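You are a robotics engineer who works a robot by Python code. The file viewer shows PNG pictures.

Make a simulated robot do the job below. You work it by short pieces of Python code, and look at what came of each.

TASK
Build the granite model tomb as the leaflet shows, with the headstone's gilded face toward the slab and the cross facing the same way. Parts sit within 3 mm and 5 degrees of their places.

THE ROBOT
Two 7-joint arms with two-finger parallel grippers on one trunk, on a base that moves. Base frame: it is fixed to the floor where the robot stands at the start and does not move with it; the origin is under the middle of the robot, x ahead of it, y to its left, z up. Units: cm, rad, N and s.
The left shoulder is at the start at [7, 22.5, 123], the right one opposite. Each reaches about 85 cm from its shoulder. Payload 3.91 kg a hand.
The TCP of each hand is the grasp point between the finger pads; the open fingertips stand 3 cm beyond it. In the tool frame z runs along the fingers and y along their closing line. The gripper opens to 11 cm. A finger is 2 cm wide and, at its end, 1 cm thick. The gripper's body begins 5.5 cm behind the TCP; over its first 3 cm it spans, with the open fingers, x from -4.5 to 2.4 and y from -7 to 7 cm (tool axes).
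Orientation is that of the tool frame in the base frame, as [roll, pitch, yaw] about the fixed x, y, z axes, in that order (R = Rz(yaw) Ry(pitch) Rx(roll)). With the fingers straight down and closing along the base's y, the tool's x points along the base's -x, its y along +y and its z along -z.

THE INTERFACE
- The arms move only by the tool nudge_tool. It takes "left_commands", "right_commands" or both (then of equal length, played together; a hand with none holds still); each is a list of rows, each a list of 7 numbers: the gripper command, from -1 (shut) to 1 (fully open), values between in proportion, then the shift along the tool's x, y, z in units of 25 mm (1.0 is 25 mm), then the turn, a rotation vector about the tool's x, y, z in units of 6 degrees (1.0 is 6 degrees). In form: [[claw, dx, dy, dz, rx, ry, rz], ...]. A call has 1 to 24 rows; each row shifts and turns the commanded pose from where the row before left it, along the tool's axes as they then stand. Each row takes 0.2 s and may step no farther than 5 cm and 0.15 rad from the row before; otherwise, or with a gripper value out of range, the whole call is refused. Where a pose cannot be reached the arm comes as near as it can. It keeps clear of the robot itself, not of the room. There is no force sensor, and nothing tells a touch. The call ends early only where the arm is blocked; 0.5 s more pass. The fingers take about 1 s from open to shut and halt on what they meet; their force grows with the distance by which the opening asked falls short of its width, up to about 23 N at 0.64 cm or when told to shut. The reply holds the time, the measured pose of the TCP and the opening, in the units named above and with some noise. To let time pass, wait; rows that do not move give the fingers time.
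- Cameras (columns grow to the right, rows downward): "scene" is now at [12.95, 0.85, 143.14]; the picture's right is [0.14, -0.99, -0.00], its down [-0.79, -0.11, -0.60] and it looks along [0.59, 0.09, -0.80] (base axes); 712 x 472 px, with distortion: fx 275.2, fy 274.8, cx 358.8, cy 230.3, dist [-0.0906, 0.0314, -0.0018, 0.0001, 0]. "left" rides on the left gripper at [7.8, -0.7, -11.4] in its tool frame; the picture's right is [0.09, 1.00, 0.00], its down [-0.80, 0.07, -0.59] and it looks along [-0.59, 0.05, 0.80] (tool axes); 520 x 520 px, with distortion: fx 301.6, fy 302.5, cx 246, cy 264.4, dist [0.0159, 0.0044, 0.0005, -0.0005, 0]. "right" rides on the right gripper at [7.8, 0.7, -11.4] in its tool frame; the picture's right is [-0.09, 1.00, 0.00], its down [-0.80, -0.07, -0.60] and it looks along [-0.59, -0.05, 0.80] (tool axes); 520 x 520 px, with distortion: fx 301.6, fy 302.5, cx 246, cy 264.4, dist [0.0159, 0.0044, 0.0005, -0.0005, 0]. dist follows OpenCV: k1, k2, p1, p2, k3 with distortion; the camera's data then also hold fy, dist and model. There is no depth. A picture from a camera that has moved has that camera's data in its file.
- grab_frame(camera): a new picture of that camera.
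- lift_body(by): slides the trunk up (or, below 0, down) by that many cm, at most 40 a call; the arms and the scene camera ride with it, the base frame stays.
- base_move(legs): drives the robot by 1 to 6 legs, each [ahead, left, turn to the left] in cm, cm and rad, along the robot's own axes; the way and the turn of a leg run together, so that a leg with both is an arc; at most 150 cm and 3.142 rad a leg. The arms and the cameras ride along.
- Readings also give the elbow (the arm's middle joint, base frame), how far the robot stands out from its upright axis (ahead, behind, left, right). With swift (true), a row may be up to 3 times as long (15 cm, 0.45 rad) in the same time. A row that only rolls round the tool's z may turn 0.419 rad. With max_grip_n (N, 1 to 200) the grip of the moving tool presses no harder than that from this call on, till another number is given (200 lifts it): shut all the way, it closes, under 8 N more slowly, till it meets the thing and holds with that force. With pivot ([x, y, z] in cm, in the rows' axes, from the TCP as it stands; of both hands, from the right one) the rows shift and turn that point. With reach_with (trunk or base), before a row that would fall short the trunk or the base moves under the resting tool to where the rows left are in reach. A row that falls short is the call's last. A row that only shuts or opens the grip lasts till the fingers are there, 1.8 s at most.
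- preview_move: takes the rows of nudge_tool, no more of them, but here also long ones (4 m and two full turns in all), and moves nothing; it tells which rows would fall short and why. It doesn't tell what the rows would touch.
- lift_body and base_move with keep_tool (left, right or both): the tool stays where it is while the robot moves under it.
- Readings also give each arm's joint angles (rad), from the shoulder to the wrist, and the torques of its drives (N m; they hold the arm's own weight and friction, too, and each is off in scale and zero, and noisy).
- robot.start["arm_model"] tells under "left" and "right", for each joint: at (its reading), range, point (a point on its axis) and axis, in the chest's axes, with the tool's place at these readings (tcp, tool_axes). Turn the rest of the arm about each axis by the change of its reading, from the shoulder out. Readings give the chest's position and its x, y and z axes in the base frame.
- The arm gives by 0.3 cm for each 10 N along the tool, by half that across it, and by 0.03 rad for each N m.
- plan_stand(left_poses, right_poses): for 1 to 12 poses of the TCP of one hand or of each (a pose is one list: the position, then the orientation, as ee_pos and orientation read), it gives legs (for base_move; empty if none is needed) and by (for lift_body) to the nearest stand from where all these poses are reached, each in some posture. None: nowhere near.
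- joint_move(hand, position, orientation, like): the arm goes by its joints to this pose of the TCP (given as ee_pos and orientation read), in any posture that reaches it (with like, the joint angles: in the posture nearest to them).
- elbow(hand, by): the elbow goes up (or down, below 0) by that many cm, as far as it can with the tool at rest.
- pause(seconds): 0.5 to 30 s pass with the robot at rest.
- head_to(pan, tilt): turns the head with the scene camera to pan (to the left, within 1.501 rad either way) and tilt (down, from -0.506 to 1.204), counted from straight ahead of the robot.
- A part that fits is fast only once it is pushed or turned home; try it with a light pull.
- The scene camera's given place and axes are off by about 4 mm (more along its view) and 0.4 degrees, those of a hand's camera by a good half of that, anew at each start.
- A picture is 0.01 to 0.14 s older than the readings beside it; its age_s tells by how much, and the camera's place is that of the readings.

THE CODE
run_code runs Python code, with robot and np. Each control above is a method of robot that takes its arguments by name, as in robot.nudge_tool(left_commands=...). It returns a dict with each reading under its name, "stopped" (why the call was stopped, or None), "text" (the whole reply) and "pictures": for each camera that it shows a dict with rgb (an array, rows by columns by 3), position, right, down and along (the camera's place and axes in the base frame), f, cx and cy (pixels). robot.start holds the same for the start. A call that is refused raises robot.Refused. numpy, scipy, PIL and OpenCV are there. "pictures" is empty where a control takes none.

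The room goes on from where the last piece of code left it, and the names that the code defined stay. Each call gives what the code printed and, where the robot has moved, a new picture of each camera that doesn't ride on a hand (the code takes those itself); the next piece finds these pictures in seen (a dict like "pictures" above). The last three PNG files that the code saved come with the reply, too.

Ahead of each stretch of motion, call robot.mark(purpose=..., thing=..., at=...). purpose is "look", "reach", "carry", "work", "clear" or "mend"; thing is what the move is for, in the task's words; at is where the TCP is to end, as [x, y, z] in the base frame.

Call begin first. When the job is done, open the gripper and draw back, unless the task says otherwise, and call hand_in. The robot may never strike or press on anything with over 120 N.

Request:
begin()

```text
The code runs in /workdir/runs/start0.
clock: 0.0
left_ee_pos: [50.58, 13.74, 109.8]
left_orientation: [3.138, -0.001, -3.14]
left_opening: 10.99
left_joint angles: [2.15, 0.497, -1.953, 1.623, -1.461, 0.494, 2.625]
left_joint torques: [17.23, -0.16, 6.93, -2.88, -0.15, 0.17, 0.28]
left_elbow: [30.1, 35.34, 137.28]
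right_ee_pos: [41.25, -58.35, 113.84]
right_orientation: [3.141, 0.0, 3.141]
right_opening: 11.0
right_joint angles: [-0.241, 2.456, -0.304, 1.431, -1.033, 0.929, 1.677]
right_joint torques: [11.17, 11.36, 4.1, -4.1, -0.02, 0.08, 0.01]
right_elbow: [14.58, -41.97, 144.69]
trunk travel left (down, up): [-72.5, 21.5]
robot x, y, heading: [0.08, -0.16, -0.003]
stands out: [55.7, 26.5, 42.6, 65.3]
chest position: [0.48, -0.3, 123.03]
chest axes: [[1.0, 0.0, -0.0039], [0.0, 1.0, 0.0014], [0.0039, -0.0014, 1.0]]
head pan, tilt: [0.141, 0.927]
at 0 s; pictures: scene
```

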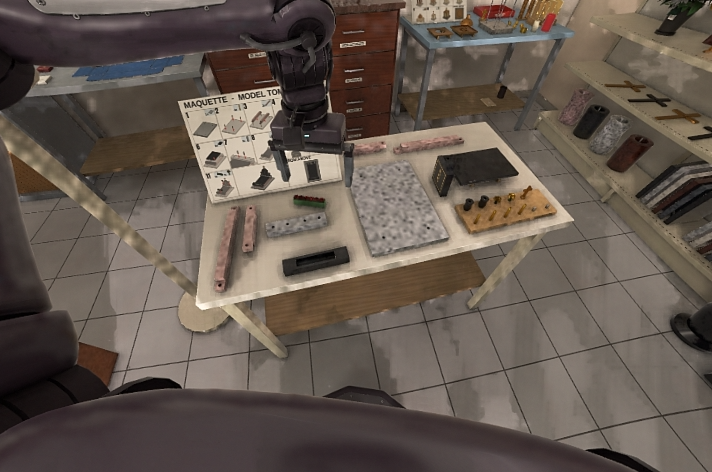

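```python
import numpy as np, cv2
from PIL import Image
print(robot.start.keys())
for k,v in robot.start.items():
    if k not in('pictures',): print(k,v)
P={}
for c in ['scene','left','right']:
    r=robot.grab_frame(camera=c)
    print(r.keys())
    p=r['pictures'][c]; P[c]=p
    print({k:v for k,v in p.items() if k!='rgb'})
    im=Image.fromarray(p['rgb']); im.resize((im.width*2,im.height*2),Image.LANCZOS).save(c+'.png')
```

```text
dict_keys(['stopped', 'text', 'clock', 'left_ee_pos', 'left_orientation', 'left_opening', 'left_joint angles', 'left_joint torques', 'left_elbow', 'right_ee_pos', 'right_orientation', 'right_opening', 'right_joint angles', 'right_joint torques', 'right_elbow', 'trunk travel left (down, up)', 'robot x, y, heading', 'stands out', 'chest position', 'chest axes', 'head pan, tilt', 'pictures', 'arm_model'])
stopped None
text clock: 0.0
left_ee_pos: [50.58, 13.74, 109.8]
left_orientation: [3.138, -0.001, -3.14]
left_opening: 10.99
left_joint angles: [2.15, 0.497, -1.953, 1.623, -1.461, 0.494, 2.625]
left_joint torques: [17.23, -0.16, 6.93, -2.88, -0.15, 0.17, 0.28]
left_elbow: [30.1, 35.34, 137.28]
right_ee_pos: [41.25, -58.35, 113.84]
right_orientation: [3.141, 0.0, 3.141]
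right_opening: 11.0
right_joint angles: [-0.241, 2.456, -0.304, 1.431, -1.033, 0.929, 1.677]
right_joint torques: [11.17, 11.36, 4.1, -4.1, -0.02, 0.08, 0.01]
right_elbow: [14.58, -41.97, 144.69]
trunk travel left (down, up): [-72.5, 21.5]
robot x, y, heading: [0.08, -0.16, -0.003]
stands out: [55.7, 26.5, 42.6, 65.3]
chest position: [0.48, -0.3, 123.03]
chest axes: [[1.0, 0.0, -0.0039], [0.0, 1.0, 0.0014], [0.0039, -0.0014, 1.0]]
head pan, tilt: [0.141, 0.927]
clock 0.0
left_ee_pos [50.58, 13.74, 109.8]
left_orientation [3.138, -0.001, -3.14]
left_opening 10.99
left_joint angles [2.15, 0.497, -1.953, 1.623, -1.461, 0.494, 2.625]
left_joint torques [17.23, -0.16, 6.93, -2.88, -0.15, 0.17, 0.28]
left_elbow [30.1, 35.34, 137.28]
right_ee_pos [41.25, -58.35, 113.84]
right_orientation [3.141, 0.0, 3.141]
right_opening 11.0
right_joint angles [-0.241, 2.456, -0.304, 1.431, -1.033, 0.929, 1.677]
right_joint torques [11.17, 11.36, 4.1, -4.1, -0.02, 0.08, 0.01]
right_elbow [14.58, -41.97, 144.69]
trunk travel left (down, up) [-72.5, 21.5]
robot x, y, heading [0.08, -0.16, -0.003]
stands out [55.7, 26.5, 42.6, 65.3]
chest position [0.48, -0.3, 123.03]
chest axes [[1.0, 0.0, -0.0039], [0.0, 1.0, 0.0014], [0.0039, -0.0014, 1.0]]
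head pan, tilt [0.141, 0.927]
arm_model {'left': {'at': [2.15025, 0.49812, -1.9532, 1.62228, -1.46136, 0.49463, 2.62463], 'range': [[-1.15192, 2.96706], [-0.40143, 2.56563], [-2.56563, 2.56563], [0.03491, 2.51327], [-1.46608, 1.46608], [-2.00713, 2.00713], [-3.00197, 3.00197]], 'point': [[6.52, 15.68, 0.02], [6.52, 22.68, 0.01], [13.12, 26.98, 4.36], [29.67, 35.4, 14.38], [46.49, 12.36, 12.75], [49.63, 14.11, 6.16], [49.67, 14.1, 0.66]], 'axis': [[0.0, -1.0, 0.0014], [-0.5509, 0.0012, 0.8346], [-0.7332, -0.4784, -0.4833], [0.3623, 0.3265, -0.873], [-0.7619, -0.4357, -0.4792], [-0.4941, 0.8694, -0.005], [-0.007, 0.0018, 1.0]], 'slides': [False, False, False, False, False, False, False], 'tcp': [49.77, 14.08, -12.84], 'tool_axes': [[-1.0, 0.0001, -0.007], [0.0001, 1.0, -0.0018], [0.007, -0.0018, -1.0]]}, 'right': {'at': [-0.24155, 2.45515, -0.30316, 1.43152, -1.03358, 0.92921, 1.67674], 'range': [[-1.15192, 2.96706], [-0.40143, 2.56563], [-2.56563, 2.56563], [0.03491, 2.51327], [-1.46608, 1.46608], [-2.00713, 2.00713], [-3.00197, 3.00197]], 'point': [[6.52, -15.32, 0.07], [6.52, -22.32, 0.08], [8.16, -28.02, 6.85], [13.75, -41.77, 21.84], [39.51, -51.99, 14.9], [40.18, -57.97, 10.42], [40.21, -57.98, 4.92]], 'axis': [[0.0, -1.0, 0.0014], [-0.9719, 0.0003, 0.2355], [0.1822, -0.6327, 0.7527], [0.4325, 0.739, 0.5165], [0.0578, -0.5944, 0.8021], [0.9944, 0.1057, 0.0067], [0.0069, -0.0009, -1.0]], 'slides': [False, False, False, False, False, False, False], 'tcp': [40.31, -57.99, -8.58], 'tool_axes': [[-1.0, 0.0001, -0.0069], [0.0001, 1.0, -0.0009], [0.0069, -0.0009, -1.0]]}}
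dict_keys(['stopped', 'text', 'taken', 'pictures'])
{'position': array([ 12.95,   0.85, 143.14]), 'right': array([ 0.1417, -0.9899, -0.002 ]), 'down': array([-0.7941, -0.1125, -0.5973]), 'along': array([ 0.5911,  0.0862, -0.802 ]), 'f': 275.2, 'cx': 358.8, 'cy': 230.3, 'fy': 274.8, 'dist': array([-0.0906,  0.0314, -0.0018,  0.0001,  0.    ]), 'model': 'radial', 'age_s': 0.029}
dict_keys(['stopped', 'text', 'taken', 'pictures'])
{'position': array([ 42.98,  13.06, 121.23]), 'right': array([-0.0858,  0.9963,  0.0022]), 'down': array([0.8008, 0.0677, 0.5951]), 'along': array([ 0.5927,  0.0529, -0.8036]), 'f': 301.6, 'cx': 246.0, 'cy': 264.4, 'fy': 302.5, 'dist': array([ 0.0159,  0.0044,  0.0005, -0.0005,  0.    ]), 'model': 'radial', 'age_s': 0.051}
dict_keys(['stopped', 'text', 'taken', 'pictures'])
{'position': array([ 33.39, -57.48, 125.1 ]), 'right': array([0.087 , 0.9962, 0.0033]), 'down': array([ 0.802 , -0.072 ,  0.5929]), 'along': array([ 0.5908, -0.0489, -0.8052]), 'f': 301.6, 'cx': 246.0, 'cy': 264.4, 'fy': 302.5, 'dist': array([ 0.0159,  0.0044,  0.0005, -0.0005,  0.    ]), 'model': 'radial', 'age_s': 0.048}
at 0 s; pictures: scene.png, left.png, right.png
```

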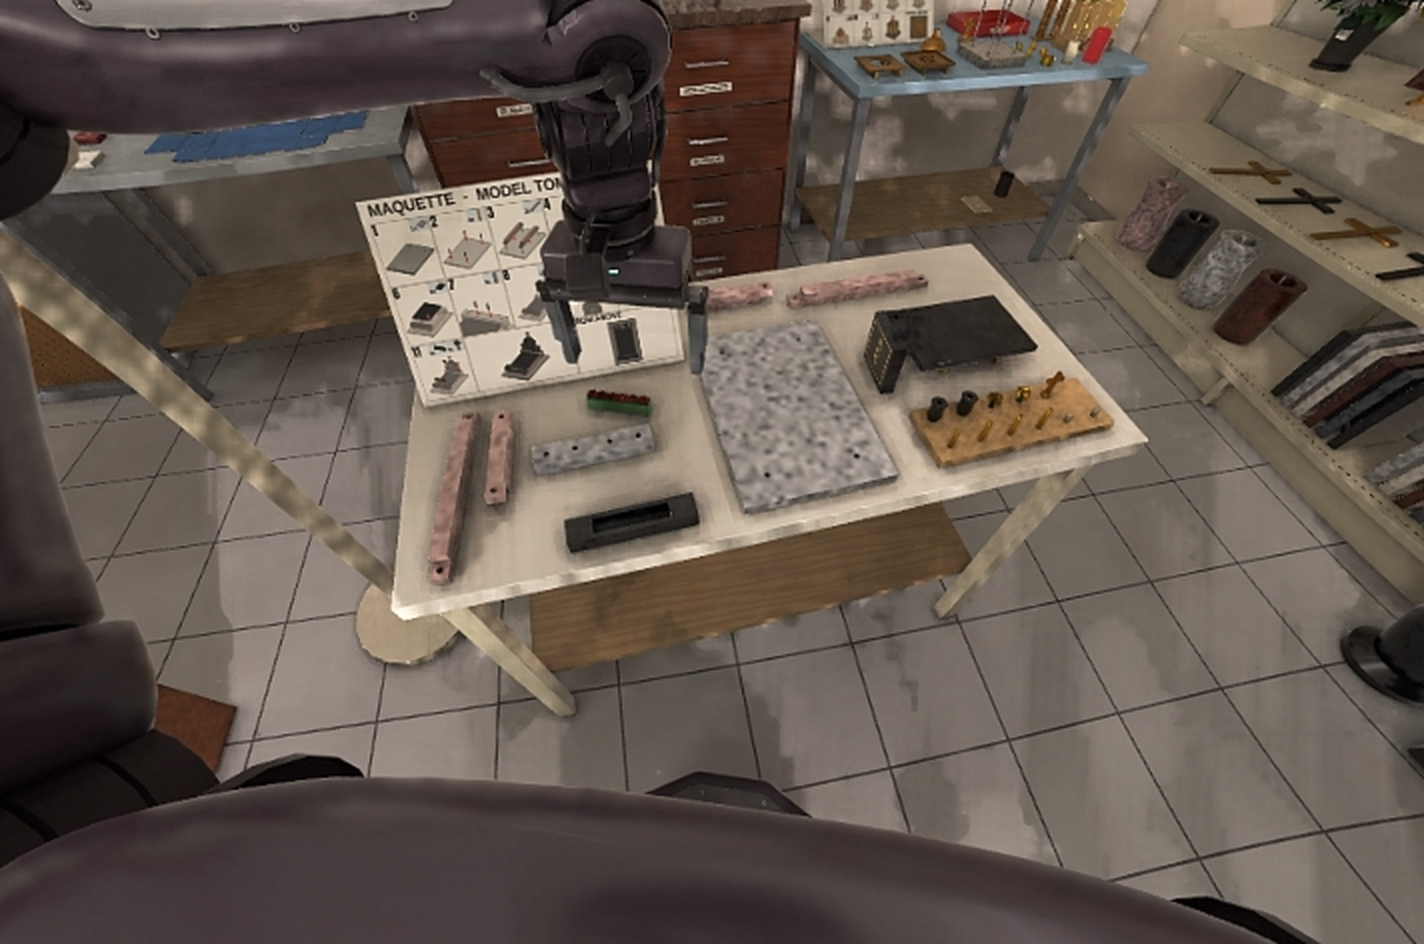

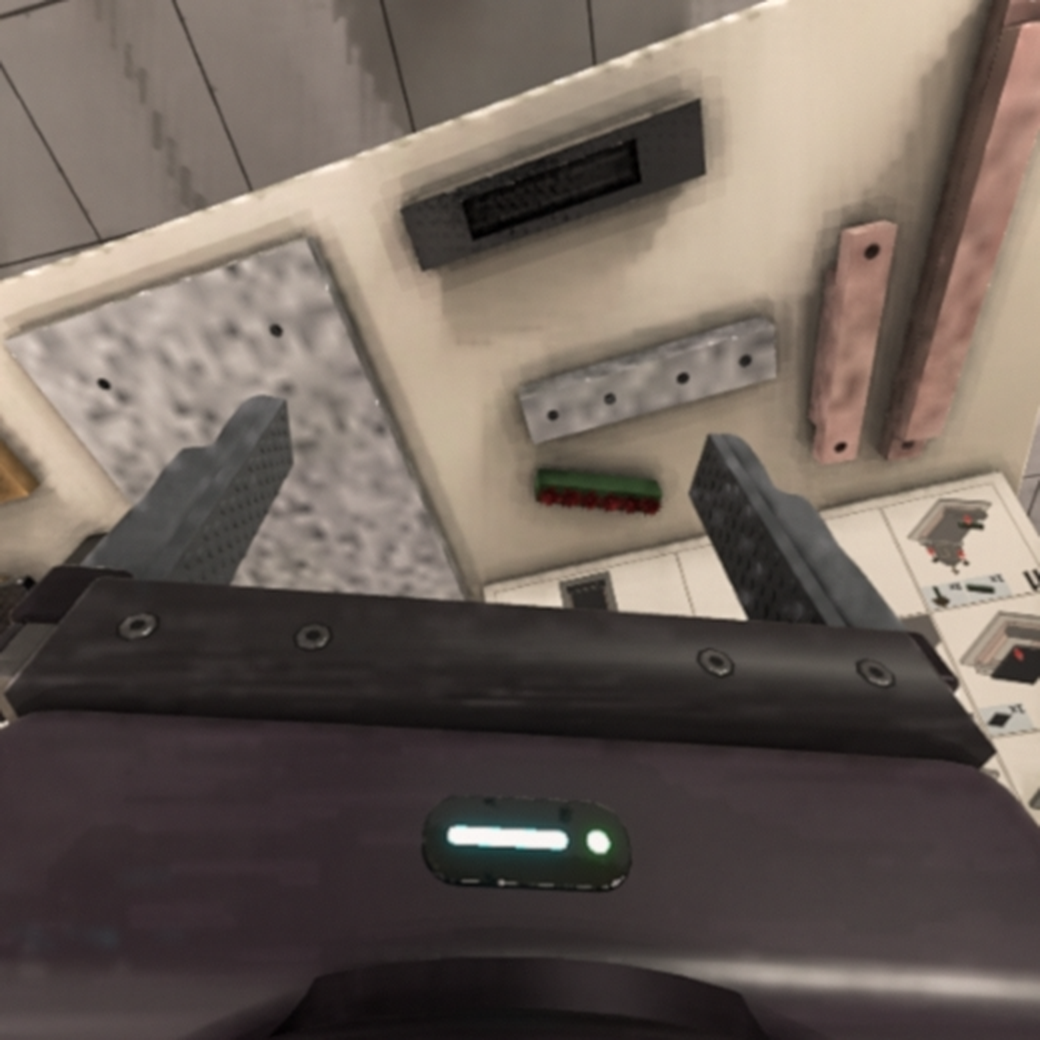

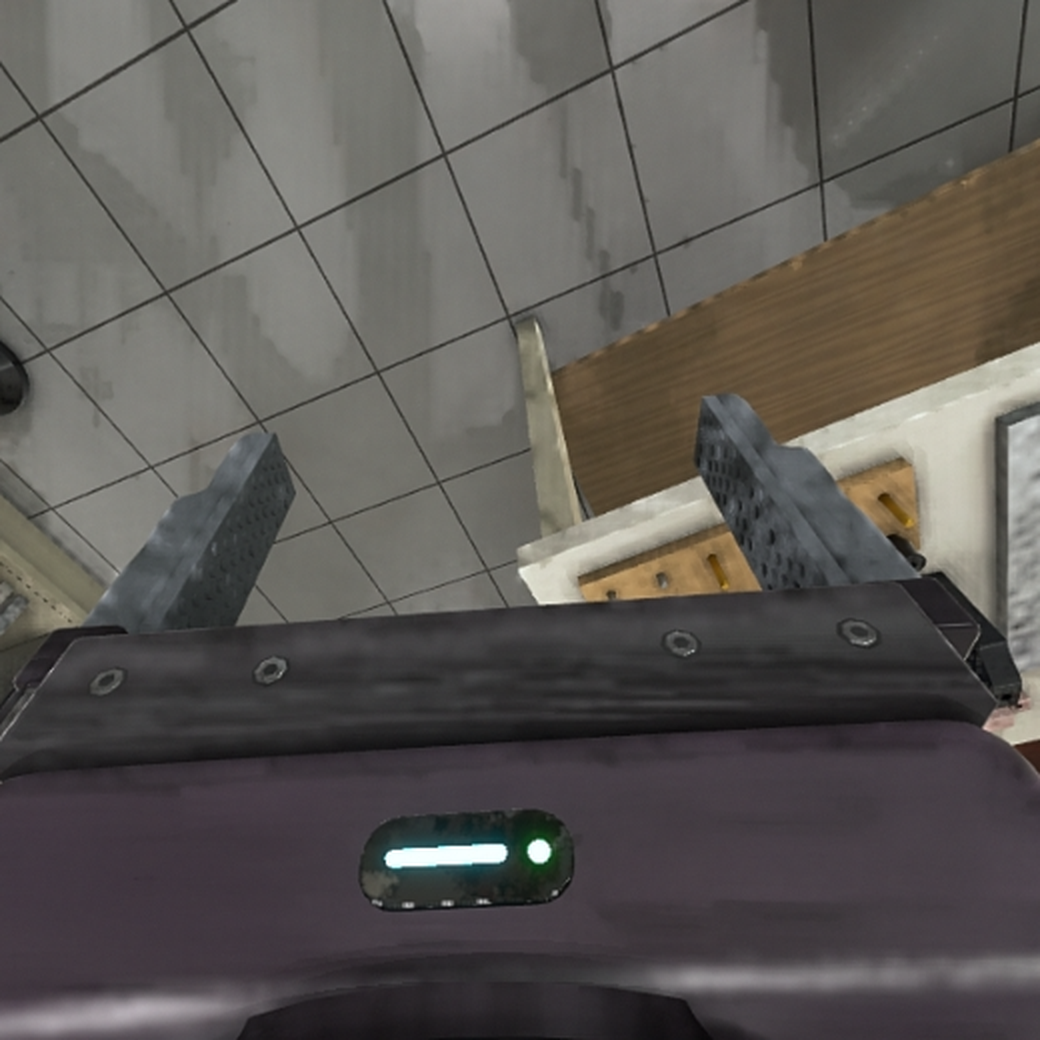

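```python
import time
from scipy.spatial.transform import Rotation as Rot
def KD(p):
    return np.array([[p['f'],0,p['cx']],[0,p['fy'],p['cy']],[0,0,1.]]), np.array(p['dist'],float)
def Rc(p):
    M=np.array([p['right'],p['down'],p['along']],float).T
    U,S,Vt=np.linalg.svd(M); return U@Vt
def ray(p,uv):
    K,D=KD(p)
    uv=np.atleast_2d(np.array(uv,float))
    n=cv2.undistortPointsIter(uv.reshape(-1,1,2),K,D,None,None,(cv2.TERM_CRITERIA_COUNT|cv2.TERM_CRITERIA_EPS,50,1e-9)).reshape(-1,2)
    d=np.c_[n,np.ones(len(n))]@Rc(p).T
    return d/np.linalg.norm(d,axis=1)[:,None]
def proj(p,X):
    K,D=KD(p); X=np.atleast_2d(np.array(X,float))
    c=(X-p['position'])@Rc(p)
    x=c[:,0]/c[:,2]; y=c[:,1]/c[:,2]; r2=x*x+y*y
    k1,k2,p1,p2,k3=D
    s=1+k1*r2+k2*r2**2+k3*r2**3
    xd=x*s+2*p1*x*y+p2*(r2+2*x*x); yd=y*s+p1*(r2+2*y*y)+2*p2*x*y
    return np.c_[K[0,0]*xd+K[0,2],K[1,1]*yd+K[1,2]]
def onz(p,uv,z):
    d=ray(p,uv); t=(z-p['position'][2])/d[:,2]
    return p['position']+d*t[:,None]
def tri(obs):
    A=np.zeros((3,3));b=np.zeros(3)
    for p,uv in obs:
        d=ray(p,uv)[0]; M=np.eye(3)-np.outer(d,d); A+=M; b+=M@p['position']
    X=np.linalg.solve(A,b)
    return X,[np.round(proj(p,X)[0]-np.array(uv),1) for p,uv in obs]
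def crop(p,x0,y0,x1,y1,s=6,name='crop.png',grid=10,gain=1.0,gamma=1.0):
    a=p['rgb'][y0:y1,x0:x1].astype(np.float32)
    a=np.clip(255*((a*gain/255)**gamma),0,255).astype(np.uint8)
    a=cv2.resize(a,None,fx=s,fy=s,interpolation=cv2.INTER_CUBIC)
    if grid:
        for x in range((x0//grid+1)*grid,x1,grid):
            X=int((x-x0+0.5)*s); cv2.line(a,(X,0),(X,8),(0,255,255),1)
            if x%(2*grid)==0: cv2.putText(a,str(x),(X-12,20),0,0.4,(0,255,255),1)
        for y in range((y0//grid+1)*grid,y1,grid):
            Y=int((y-y0+0.5)*s); cv2.line(a,(0,Y),(8,Y),(0,255,255),1)
            if y%(2*grid)==0: cv2.putText(a,str(y),(10,Y+4),0,0.4,(0,255,255),1)
    Image.fromarray(a).save(name); return a
def avg_frame(c,n=6):
    ps=[robot.grab_frame(camera=c)['pictures'][c] for i in range(n)]
    p=dict(ps[-1]); p['rgb']=np.mean([q['rgb'].astype(np.float32) for q in ps],0).round().astype(np.uint8)
    for k in ['position','right','down','along']: p[k]=np.mean([q[k] for q in ps],0)
    return p
S0=avg_frame('scene'); L0=avg_frame('left'); R0=avg_frame('right')
# holes of grey piece
for s,l in [((273,227),(372.5,180)),((287.5,224),(341,189)),((305,220.5),(304.5,199)),((319.5,217.5),(276.5,207)),((385,237),(138,164.5)),((428,228),(52,192))]:
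    print(tri([(S0,np.array(s)-.25),(L0,np.array(l)-.25)]))
crop(S0,170,80,350,215,7,'a.png')
crop(S0,340,115,580,265,6,'b.png')
crop(S0,190,185,380,315,7,'c.png')
```

```text
(array([57.17547787, 32.41984515, 80.0202246 ]), [array([0.7, 0.2]), array([1.6, 0.2])])
(array([58.69483746, 28.33198774, 80.29095545]), [array([0.9, 0.1]), array([ 2., -0.])])
(array([60.28526744, 23.32128972, 80.93015704]), [array([ 1.1, -0.1]), array([ 2.2, -0.5])])
(array([61.61715508, 19.33511707, 81.4187834 ]), [array([ 0.8, -0.2]), array([ 1.5, -0.6])])
(array([57.28593729,  0.09963478, 81.36840524]), [array([ 0., -0.]), array([ 0., -0.])])
(array([ 61.80056594, -11.68447982,  81.93665525]), [array([ 0.3, -0.4]), array([ 0.6, -0.8])])
at 0 s; pictures: a.png, b.png, c.png
```

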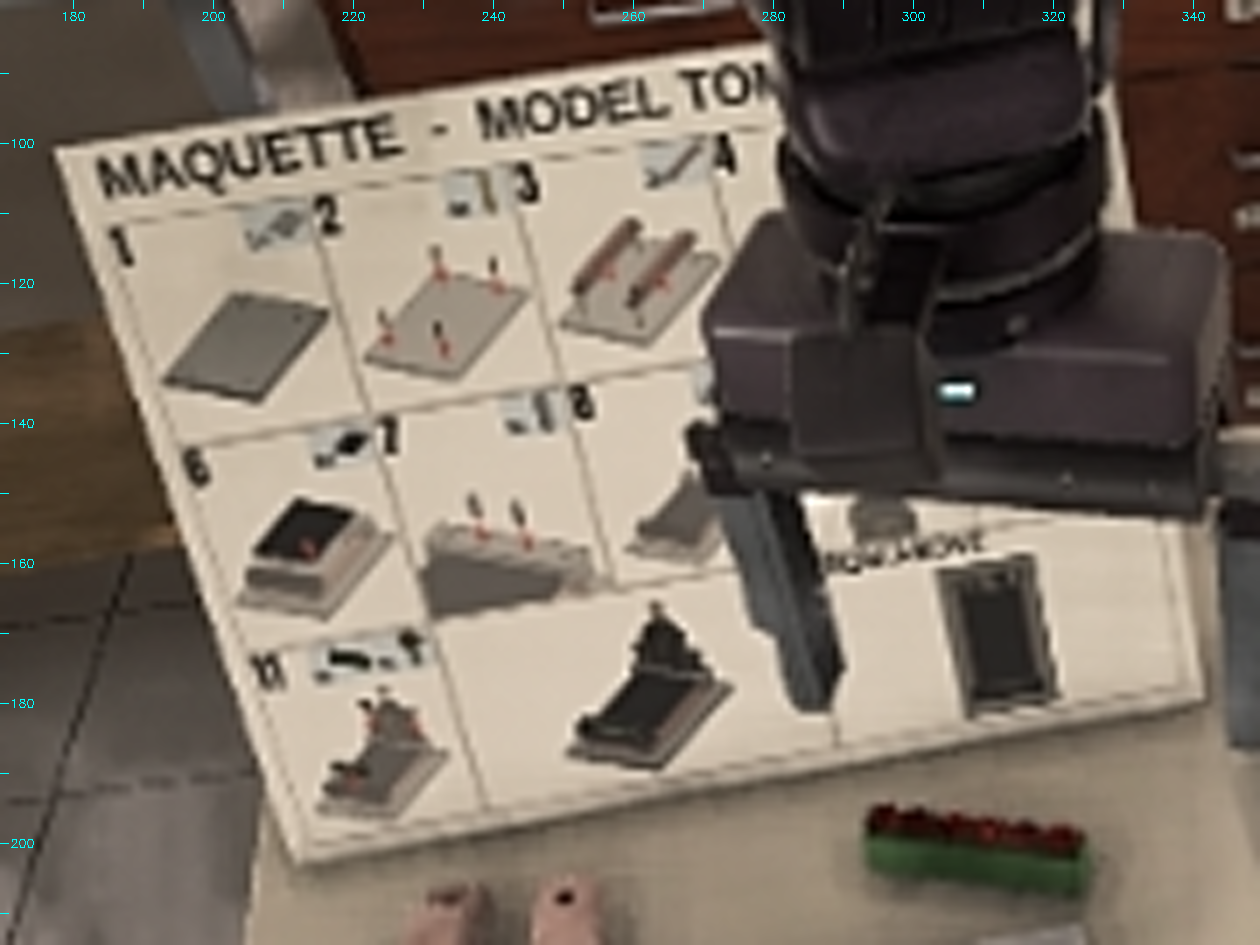

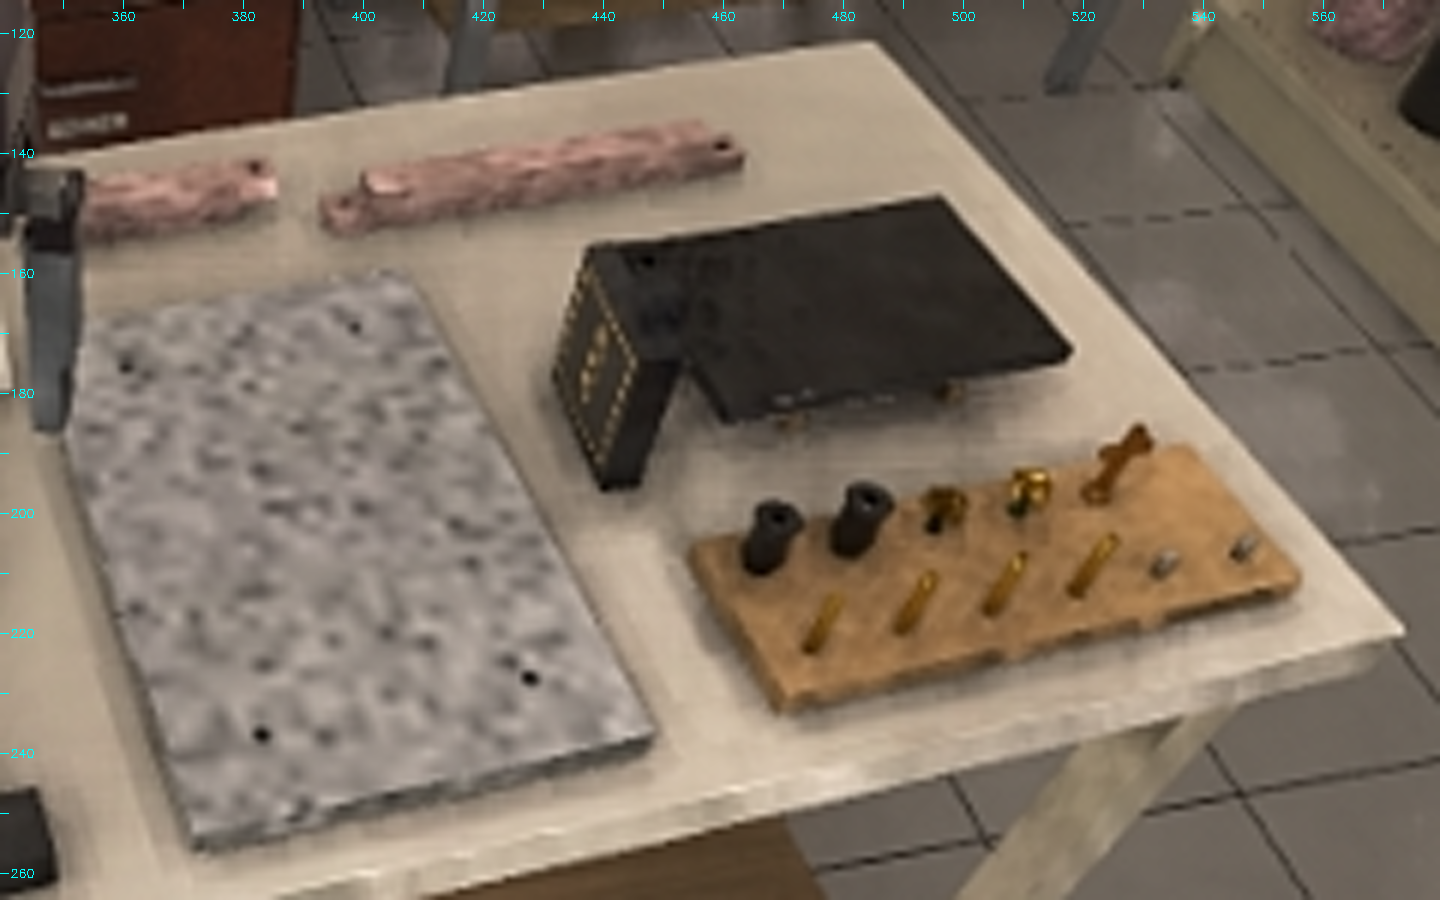

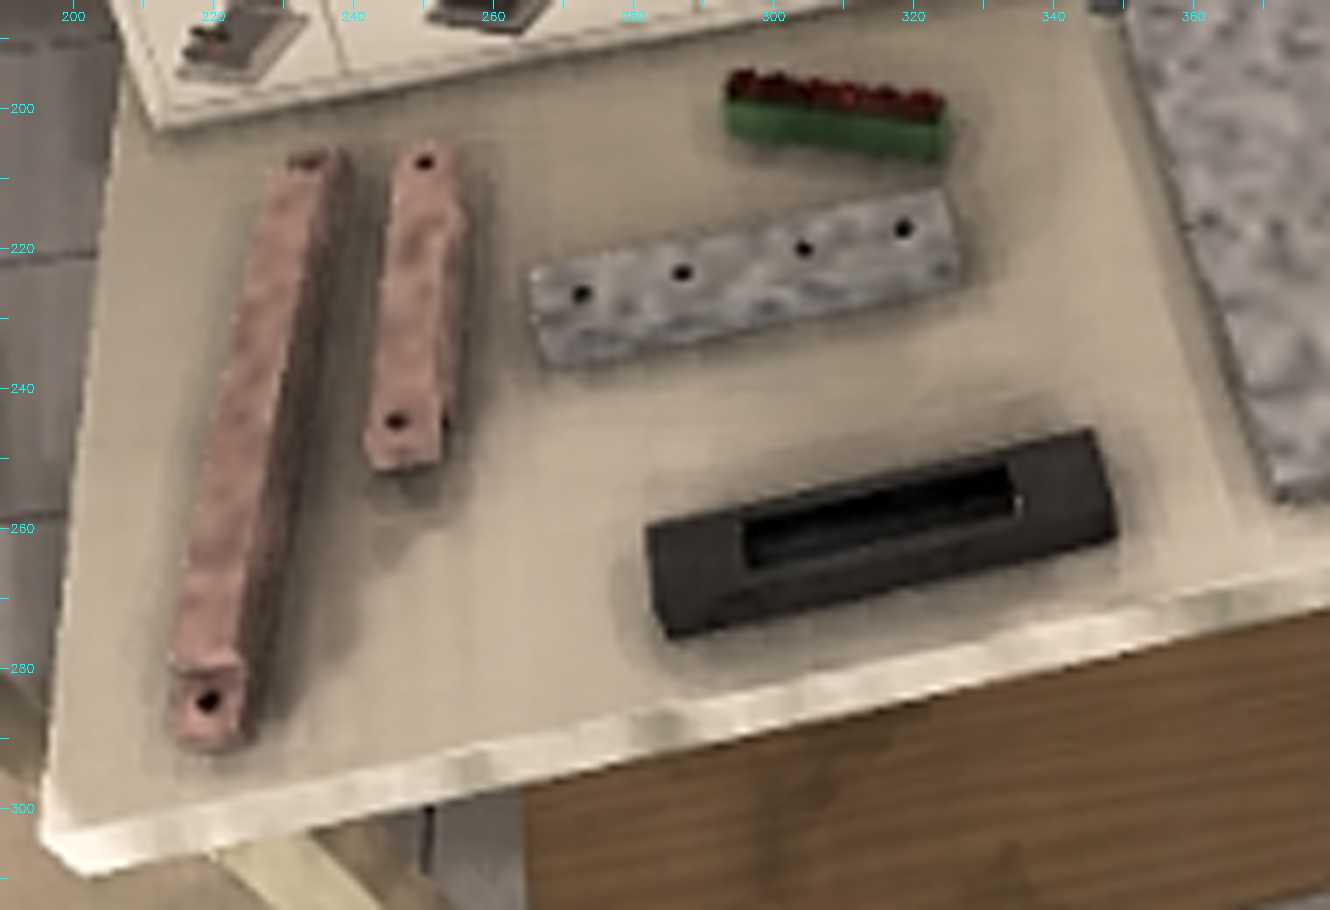

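```python
print(tri([(S0,(573.5,219.5)),(R0,(259,283))]))
print(tri([(S0,(212,202.5)),(L0,(501,236.5))]))
print(tri([(S0,(341.5,180)),(L0,(242,292))]))
print(tri([(S0,(371.5,253)),(L0,(153,119))]))
print(tri([(S0,(448.5,236.5)),(L0,(3,169))]))
def ortho(p,z,x0,x1,y0,y1,s=10,name='o.png',grid=5,gamma=1.0,gain=1.0,ret=False):
    # picture up = +x, right = -y
    H=int((x1-x0)*s);W=int((y1-y0)*s)
    xs=x1-(np.arange(H)+.5)/s; ys=y1-(np.arange(W)+.5)/s
    X,Y=np.meshgrid(xs,ys,indexing='ij')
    uv=proj(p,np.c_[X.ravel(),Y.ravel(),np.full(X.size,z)]).reshape(H,W,2).astype(np.float32)
    a=cv2.remap(p['rgb'],uv[...,0],uv[...,1],cv2.INTER_CUBIC)
    a=np.clip(255*((a.astype(np.float32)*gain/255)**gamma),0,255).astype(np.uint8)
    if grid:
        for x in np.arange(np.ceil(x0/grid)*grid,x1,grid):
            r=int((x1-x)*s); cv2.line(a,(0,r),(10,r),(0,255,255),1); cv2.putText(a,'%g'%x,(12,r+4),0,0.45,(0,255,255),1)
        for y in np.arange(np.ceil(y0/grid)*grid,y1,grid):
            c=int((y1-y)*s); cv2.line(a,(c,0),(c,10),(0,255,255),1); cv2.putText(a,'%g'%y,(c-10,24),0,0.45,(0,255,255),1)
    if name: Image.fromarray(a).save(name)
    return a
ortho(S0,80,25,125,-60,70,11,'o.png');
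```

```text
(array([ 72.91195541, -58.0518757 ,  78.91770172]), [array([-0.1,  2.1]), array([0.5, 3.2])])
(array([65.52308311, 57.31688623, 77.9865655 ]), [array([-0.2, -0.2]), array([-0.5, -0.4])])
(array([77.33098271, 15.60502027, 82.25009765]), [array([ 0.6, -0.7]), array([ 1.1, -1.4])])
(array([51.38379805,  2.93739742, 81.86838019]), [array([ 0.7, -0.4]), array([ 1.4, -1.1])])
(array([ 59.48417831, -17.31987839,  81.69083016]), [array([-0.2,  0.2]), array([-0.4,  0.5])])
at 0 s; pictures: o.png
```

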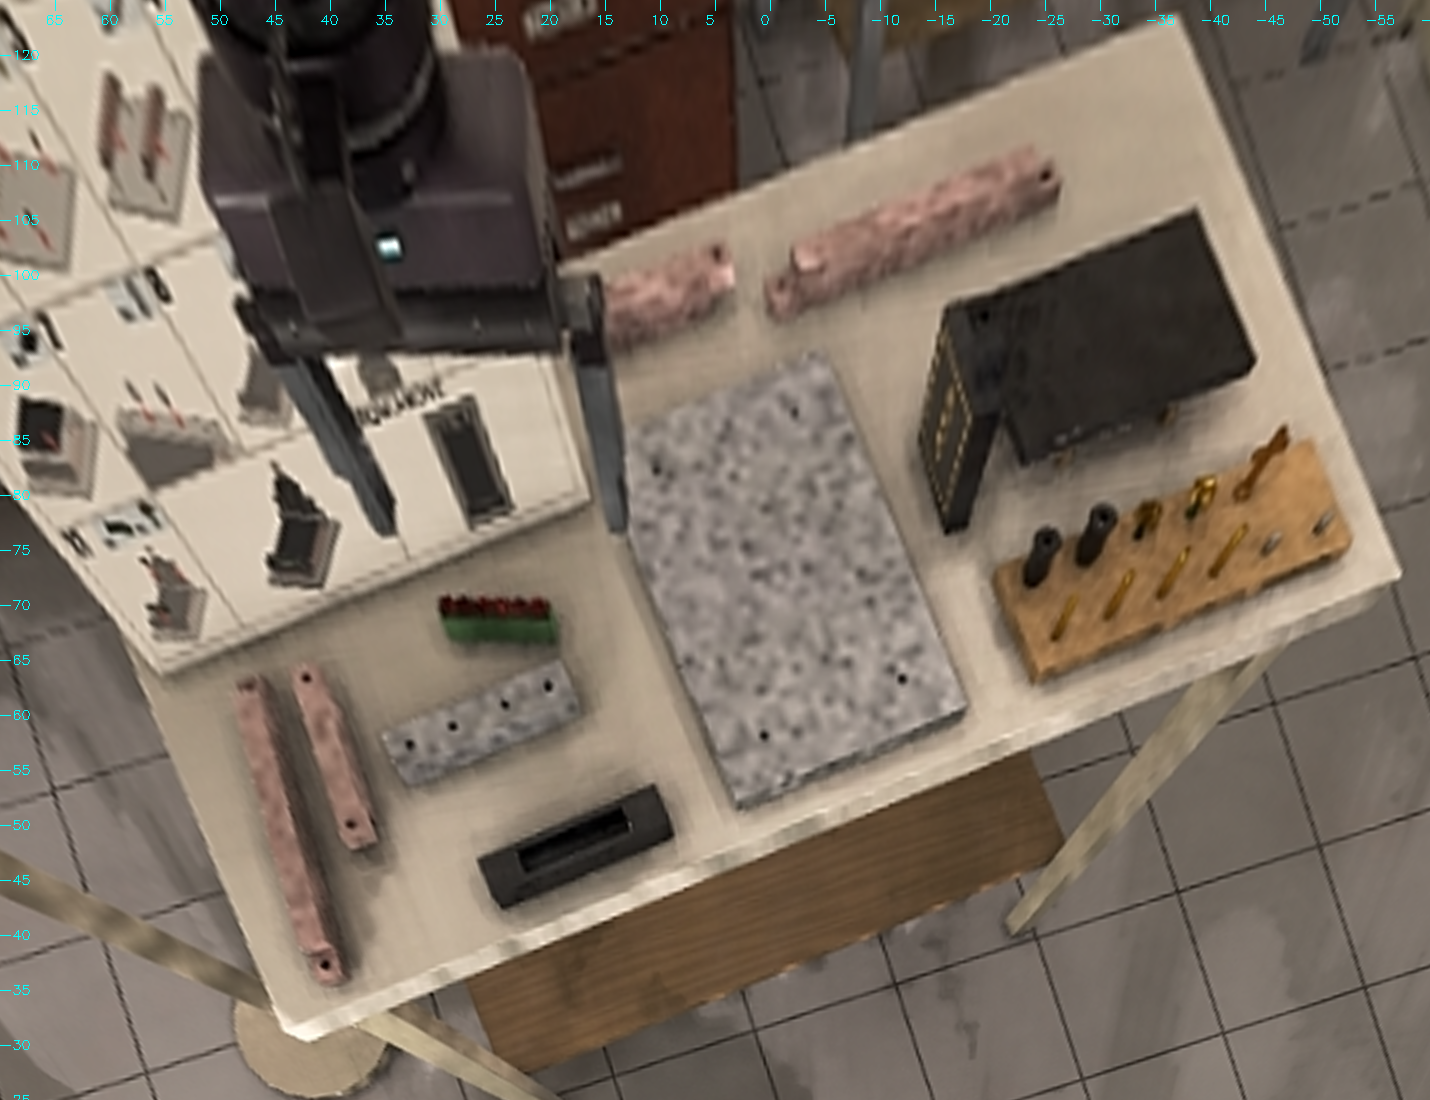

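```python
from scipy.optimize import least_squares
th=np.radians(22.0); U=np.array([np.cos(th),np.sin(th),0]); V=np.array([-np.sin(th),np.cos(th),0]); Z=np.array([0,0,1.])
def uvz(X): X=np.array(X,float); return np.stack([X@U,X@V,X[...,2]],-1)
def xyz(q): q=np.array(q,float); return q[...,0:1]*U+q[...,1:2]*V+q[...,2:3]*Z
BL=onz(S0,(212,202.5),80)[0]; BR=onz(S0,(341.5,180),80)[0]
print(uvz(BL),uvz(BR))
f=lambda a: proj(S0,BL+a[1]*(np.cos(a[0])*U+np.sin(a[0])*Z))[0]-(177.5,100.5)
s=least_squares(f,[1.2,30]); print(s.x,s.fun,uvz(BL+s.x[1]*(np.cos(s.x[0])*U+np.sin(s.x[0])*Z)))
for n,px,z in [('FL',(196,303),80),('FR',(573.5,219.5),80),('BR',(485.5,121.5),80),('legL',(283,355),0),('legR',(472,306),0),('blackthing',(690,330),0),('lamp',(205,310),0),('shelf',(540,130),0),('shelf2',(711,300),0)]:
    X=onz(S0,px,z)[0]; print(n,X.round(1),uvz(X).round(1))
import inspect
print([m for m in dir(robot) if not m.startswith('_')])
```

```text
[79.93254868 27.51132574 80.        ] [ 79.65569117 -14.61738256  80.        ]
[ 1.06722485 30.17363325] [1.13686838e-13 5.68434189e-14] [ 94.49303879  27.51132574 106.42802058]
FL [31.6 44.2 80. ] [45.9 29.1 80. ]
FR [ 72.8 -57.4  80. ] [ 46.  -80.5  80. ]
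BR [123.6 -37.2  80. ] [100.7 -80.8  80. ]
legL [36.9 42.4  0. ] [50.1 25.5  0. ]
legR [ 75.8 -52.5   0. ] [ 50.6 -77.1   0. ]
blackthing [  76.8 -168.6    0. ] [   8.1 -185.1    0. ]
lamp [52.4 92.1  0. ] [83.  65.8  0. ]
shelf [ 258.9 -136.2    0. ] [ 189.  -223.2    0. ]
shelf2 [  96.8 -190.     0. ] [  18.6 -212.4    0. ]
['Refused', 'start']
at 0 s; pictures: none, as the robot has not moved
```

```python
AM=robot.start['arm_model']
def rodr(a,t):
    a=np.array(a,float); a/=np.linalg.norm(a); K=np.array([[0,-a[2],a[1]],[a[2],0,-a[0]],[-a[1],a[0],0]])
    return np.eye(3)+np.sin(t)*K+(1-np.cos(t))*K@K
def fk(h,q,full=False):
    m=AM[h]; R=np.eye(3); t=np.zeros(3); pts=[];axs=[]
    for i in range(7):
        p=np.array(m['point'][i]); a=np.array(m['axis'][i])
        pts.append(R@p+t); axs.append(R@a)
        Ri=rodr(a,q[i]-m['at'][i]); ti=p-Ri@p
        t=R@ti+t; R=R@Ri
    P=R@np.array(m['tcp'])+t; T=R@np.array(m['tool_axes']).T
    return (P,T,np.array(pts),np.array(axs)) if full else (P,T)
for q4 in [0.035,0.2,0.4,0.6,1.0,1.6,2.5]:
    q=np.array(AM['left']['at']); q[3]=q4
    out=[]
    for q5 in [-1.46,-0.7,0,0.7,1.46]:
        q[4]=q5
        P_,T_,pts,ax=fk('left',q,True); out.append(round(np.linalg.norm(pts[5]-pts[1]),1))
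    print(q4,out)
for h in ['left','right']:
    P_,T_,pts,ax=fk(h,np.zeros(7),True); print(h,P_.round(1),T_.round(2),pts.round(1),ax.round(2),sep='\n')
for z in [10,20,30,40]:
    print(z,onz(S0,[(345,387),(365,386),(403,405),(325,397),(150,378),(180,385),(110,390),(600,449),(660,470)],z).round(0)[:,:2].tolist())
crop(S0,60,340,712,472,2,'a.png',gamma=0.5,grid=20);
```

```text
0.035 [np.float64(59.9), np.float64(64.5), np.float64(66.1), np.float64(64.5), np.float64(59.9)]
0.2 [np.float64(59.9), np.float64(64.5), np.float64(66.1), np.float64(64.5), np.float64(59.9)]
0.4 [np.float64(59.4), np.float64(63.9), np.float64(65.5), np.float64(64.0), np.float64(59.4)]
0.6 [np.float64(58.3), np.float64(62.8), np.float64(64.3), np.float64(62.8), np.float64(58.3)]
1.0 [np.float64(54.5), np.float64(58.5), np.float64(59.9), np.float64(58.5), np.float64(54.5)]
1.6 [np.float64(44.8), np.float64(48.0), np.float64(49.0), np.float64(48.0), np.float64(44.8)]
2.5 [np.float64(23.7), np.float64(24.9), np.float64(25.3), np.float64(24.9), np.float64(23.7)]
left
[  6.9  22.6 -85. ]
[[-1. -0.  0.]
 [-0.  1. -0.]
 [-0. -0. -1.]]
[[  6.5  15.7   0. ]
 [  6.5  22.7   0. ]
 [  6.6  22.7  -9. ]
 [  8.6  22.6 -30. ]
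 [  6.8  22.6 -58.5]
 [  6.8  22.6 -66. ]
 [  6.8  22.6 -71.5]]
[[ 0. -1.  0.]
 [ 1.  0.  0.]
 [-0.  0.  1.]
 [ 0. -1.  0.]
 [ 1.  0.  0.]
 [ 0. -1.  0.]
 [-0.  0.  1.]]
right
[  6.8 -22.4 -84.9]
[[-1.  0.  0.]
 [ 0.  1. -0.]
 [-0. -0. -1.]]
[[  6.5 -15.3   0.1]
 [  6.5 -22.3   0.1]
 [  6.6 -22.3  -8.9]
 [  8.6 -22.4 -29.9]
 [  6.7 -22.4 -58.4]
 [  6.8 -22.4 -65.9]
 [  6.8 -22.4 -71.4]]
[[ 0. -1.  0.]
 [-1. -0. -0.]
 [ 0. -0. -1.]
 [-0. -1.  0.]
 [-1. -0. -0.]
 [-0. -1.  0.]
 [ 0. -0. -1.]]
10 [[26.0, 9.0], [28.0, 1.0], [23.0, -16.0], [21.0, 17.0], [15.0, 97.0], [15.0, 81.0], [8.0, 112.0], [17.0, -94.0], [15.0, -113.0]]
20 [[25.0, 8.0], [27.0, 1.0], [22.0, -15.0], [21.0, 16.0], [15.0, 89.0], [15.0, 75.0], [8.0, 103.0], [17.0, -87.0], [15.0, -104.0]]
30 [[24.0, 8.0], [26.0, 1.0], [21.0, -14.0], [20.0, 14.0], [15.0, 82.0], [15.0, 69.0], [9.0, 95.0], [17.0, -80.0], [15.0, -96.0]]
40 [[23.0, 7.0], [25.0, 1.0], [21.0, -12.0], [19.0, 13.0], [15.0, 75.0], [15.0, 63.0], [9.0, 87.0], [16.0, -73.0], [15.0, -87.0]]
at 0 s; pictures: a.png
```

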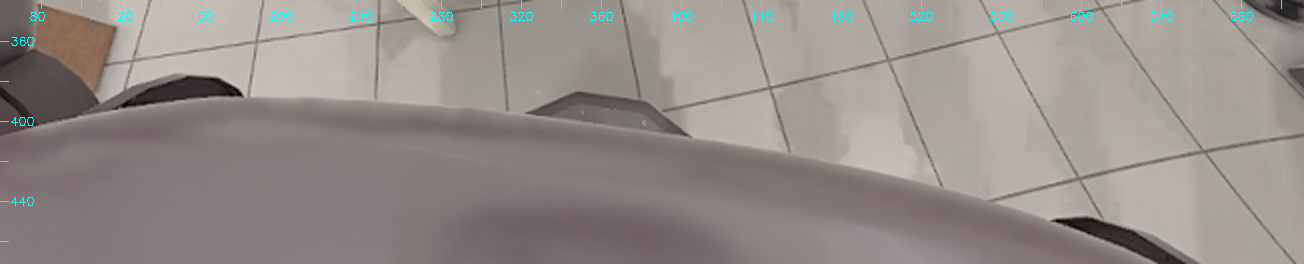

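```python
from scipy.spatial.transform import Slerp
ST=dict(robot.start)
def upd(r):
    for k,v in r.items():
        if k not in('pictures','text'): ST[k]=v
    return r
def pose(h):
    return np.array(ST[h+'_ee_pos'],float), Rot.from_euler('xyz',ST[h+'_orientation']).as_matrix()
def Rz(a): return Rot.from_euler('z',a).as_matrix()
def Ry(a): return Rot.from_euler('y',a).as_matrix()
def Rx(a): return Rot.from_euler('x',a).as_matrix()
RD=np.diag([-1.,1,-1])
def Rdown(yaw,tilt=0,side=0):
    # yaw (deg): base heading of the tool's -x; tilt (deg): fingers swing forward (toward -x of tool)
    return Rz(np.radians(yaw))@Ry(-np.radians(tilt))@Rx(np.radians(side))@RD
def g_of(w): return float(np.clip(w/11*2-1,-1,1))
GR={'left':1.0,'right':1.0}
def path(P0,R0,wps,vmax=4.0,wmax=0.13,blend=3.0,nmin=1,acc=1.5,vend=None):
    """wps: list of (P,R); smooth path through/near them; returns poses per row"""
    Ps=[np.array(P0,float)]+[np.array(w[0],float) for w in wps]; Rs=[R0]+[w[1] for w in wps]
    L=[max(np.linalg.norm(Ps[i+1]-Ps[i]),Rot.from_matrix(Rs[i].T@Rs[i+1]).magnitude()*vmax/wmax,1e-4) for i in range(len(wps))]
    s=np.r_[0,np.cumsum(L)]
    sl=Slerp(s,Rot.from_matrix(np.array(Rs)))
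    Ps=np.array(Ps)
    def lin(t): return np.array([np.interp(t,s,Ps[:,k]) for k in range(3)])
    def at(t):
        for i in range(1,len(s)-1):
            b=min(blend,L[i-1]/2,L[i]/2)
            if abs(t-s[i])<b:
                a=(t-(s[i]-b))/(2*b)
                return (1-a)**2*lin(s[i]-b)+2*a*(1-a)*Ps[i]+a*a*lin(s[i]+b)
        return lin(t)
    tot=s[-1]; n=nmin
    while True:
        k=np.arange(1,n+1); v=np.minimum(np.minimum(k*acc,(n+1-k)*(vend or acc)),vmax)
        if v.sum()>=tot-1e-9: break
        n+=1
    ts=np.minimum(np.cumsum(v)/v.sum()*tot,tot)
    return [(at(t),sl(t).as_matrix()) for t in ts]
def torows(P0,R0,poses,grips):
    rows=[];P,R=P0,R0
    for (Pn,Rn),g in zip(poses,grips):
        d=R.T@(Pn-P)/2.5; w=Rot.from_matrix(R.T@Rn).as_rotvec()/np.radians(6)
        rows.append([float(g)]+d.tolist()+w.tolist()); P,R=Pn,Rn
    return rows
def plan(h,wps,grip=None,gspan=(0,1),start=None,**kw):
    P0,R0=start or pose(h)
    ps=path(P0,R0,wps,**kw); n=len(ps)
    g0=GR[h]; g1=g0 if grip is None else grip
    a=np.clip((np.arange(1,n+1)/n-gspan[0])/max(gspan[1]-gspan[0],1e-6),0,1)
    return torows(P0,R0,ps,g0+(g1-g0)*a)
def status(h):
    P,R=pose(h)
    print(h,'xyz',P.round(2),'uvz',uvz(P).round(2),'rpy',np.round(ST[h+'_orientation'],3),'open',ST[h+'_opening'],'q',ST[h+'_joint angles'],'elbow',ST[h+'_elbow'],'t',ST['clock'])
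def run(rowsL=None,rowsR=None,**kw):
    n=max(len(rowsL or []),len(rowsR or []))
    d={}
    for h,rows in(('left',rowsL),('right',rowsR)):
        if rows: d[h]=rows+[[rows[-1][0],0,0,0,0,0,0]]*(n-len(rows))
    nc=int(np.ceil(n/24)); per=int(np.ceil(n/nc))
    for i in range(0,n,per):
        r=upd(robot.nudge_tool(**{h+'_commands':d[h][i:i+per] for h in d},**kw))
        for h in d: GR[h]=d[h][i:i+per][-1][0]
        if r['stopped']:
            print('STOPPED',r['stopped']); print(r['text']); break
    for h in d: status(h)
    return r
def go(h,wps,grip=None,gspan=(0,1),opts={},**kw):
    rows=plan(h,wps,grip,gspan,**kw)
    return run(**{'rowsL' if h=='left' else 'rowsR':rows},**opts)
def prev(h,wps,**kw):
    rows=plan(h,wps,**kw)
    if len(rows)>24:
        P0,R0=pose(h); ps=path(P0,R0,wps,**kw); idx=np.unique(np.linspace(0,len(ps)-1,24).round().astype(int))
        rows=torows(P0,R0,[ps[i] for i in idx],[GR[h]]*len(idx))
    r=robot.preview_move(**{h+'_commands':rows}); print(len(rows),r['text']); return r
CAMT={'left':np.array([7.8,-0.7,-11.4]),'right':np.array([7.8,0.7,-11.4])}
R1=Rdown(22,42)
cam=xyz([63,8,107]); P1=cam-R1@CAMT['left']; print(uvz(P1))
r=prev('left',[(P1,R1)]); print(r)
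```

```text
[ 76.42461855   8.7        103.74736772]
10 every row is in reach
{'stopped': None, 'text': 'every row is in reach', 'every row is in reach': '', 'pictures': {}}
at 0 s; pictures: scene
```

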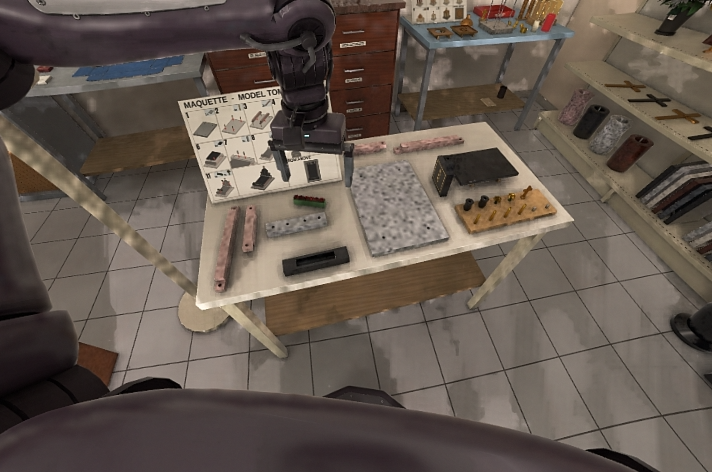

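```python
def camof(h,P,R):
    p0={'left':L0,'right':R0}[h]
    if h=='left': A=np.array([[0.09,1,0],[-0.8,0.07,-0.59],[-0.59,0.05,0.8]])
    else: A=np.array([[-0.09,1,0],[-0.8,-0.07,-0.6],[-0.59,-0.05,0.8]])
    A=A/np.linalg.norm(A,axis=1)[:,None]
    p=dict(p0); p['position']=P+R@CAMT[h]; p['right'],p['down'],p['along']=(R@A.T).T
    return p
LC=xyz([[79.8,27.5,80],[79.8,-14.6,80],[94.5,-14.6,106.4],[94.5,27.5,106.4]])
for cu,cz,t in [(63,107,42),(62,106,55),(64,104,58),(64,102,62),(62,104,60),(64,100,66)]:
    R1=Rdown(22,t); P1=xyz([cu,6.5,cz])-R1@CAMT['left']
    print(cu,cz,t,uvz(P1).round(1),proj(camof('left',P1,R1),LC).round(0).tolist())
```

```text
63 107 42 [ 76.4   7.2 103.7] [[538.0, -30.0], [-70.0, -114.0], [10.0, 307.0], [425.0, 333.0]]
62 106 55 [ 75.8   7.2 105.9] [[643.0, -188.0], [-191.0, -345.0], [26.0, 245.0], [420.0, 274.0]]
64 104 58 [ 77.8   7.2 104.6] [[759.0, -288.0], [-365.0, -551.0], [12.0, 249.0], [431.0, 279.0]]
64 102 62 [ 77.7   7.2 103.5] [[840.0, -346.0], [-508.0, -702.0], [14.0, 247.0], [430.0, 277.0]]
62 104 60 [ 75.8   7.2 105.1] [[713.0, -254.0], [-292.0, -472.0], [27.0, 237.0], [420.0, 266.0]]
64 100 66 [ 77.6   7.2 102.5] [[932.0, -406.0], [-698.0, -890.0], [16.0, 246.0], [428.0, 275.0]]
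at 0 s; pictures: none, as the robot has not moved
```

```python
R1=Rdown(22,42); P1=xyz([59.5,7,107.5])-R1@CAMT['left']
print(uvz(P1).round(1),proj(camof('left',P1,R1),LC).round(0).tolist())
robot.mark(purpose='look',thing='the leaflet',at=P1.tolist())
r=go('left',[(P1,R1)])
L1=avg_frame('left',10)
def leaf(p,name,v0=27.5,v1=-14.6,t0=0,t1=30.2,s=34):
    e=np.cos(1.067)*U+np.sin(1.067)*Z
    vs=np.arange(v0,v1,-1/s); ts=np.arange(t1,t0,-1/s)
    T,Vv=np.meshgrid(ts,vs,indexing='ij')
    X=xyz([79.8,0,80])+T[...,None]*e+Vv[...,None]*V
    uv=proj(p,X.reshape(-1,3)).reshape(*T.shape,2).astype(np.float32)
    a=cv2.remap(p['rgb'],uv[...,0],uv[...,1],cv2.INTER_LANCZOS4); Image.fromarray(a).save(name)
leaf(L1,'a.png')
Image.fromarray(L1['rgb'][::-1,::-1]).resize((1040,1040),Image.LANCZOS).save('b.png')
```

```text
[ 72.9   7.7 104.2] [[488.0, 14.0], [-28.0, -52.0], [29.0, 304.0], [401.0, 327.0]]
left xyz [ 64.73  34.41 104.14] uvz [ 72.91   7.66 104.14] rpy [-3.139  0.732 -2.754] open 10.99 q [1.977, 0.915, -2.073, 1.63, -1.014, -0.407, 2.597] elbow [25.5, 44.88, 130.02] t 2.3
at 2 s; pictures: scene, a.png, b.png
```

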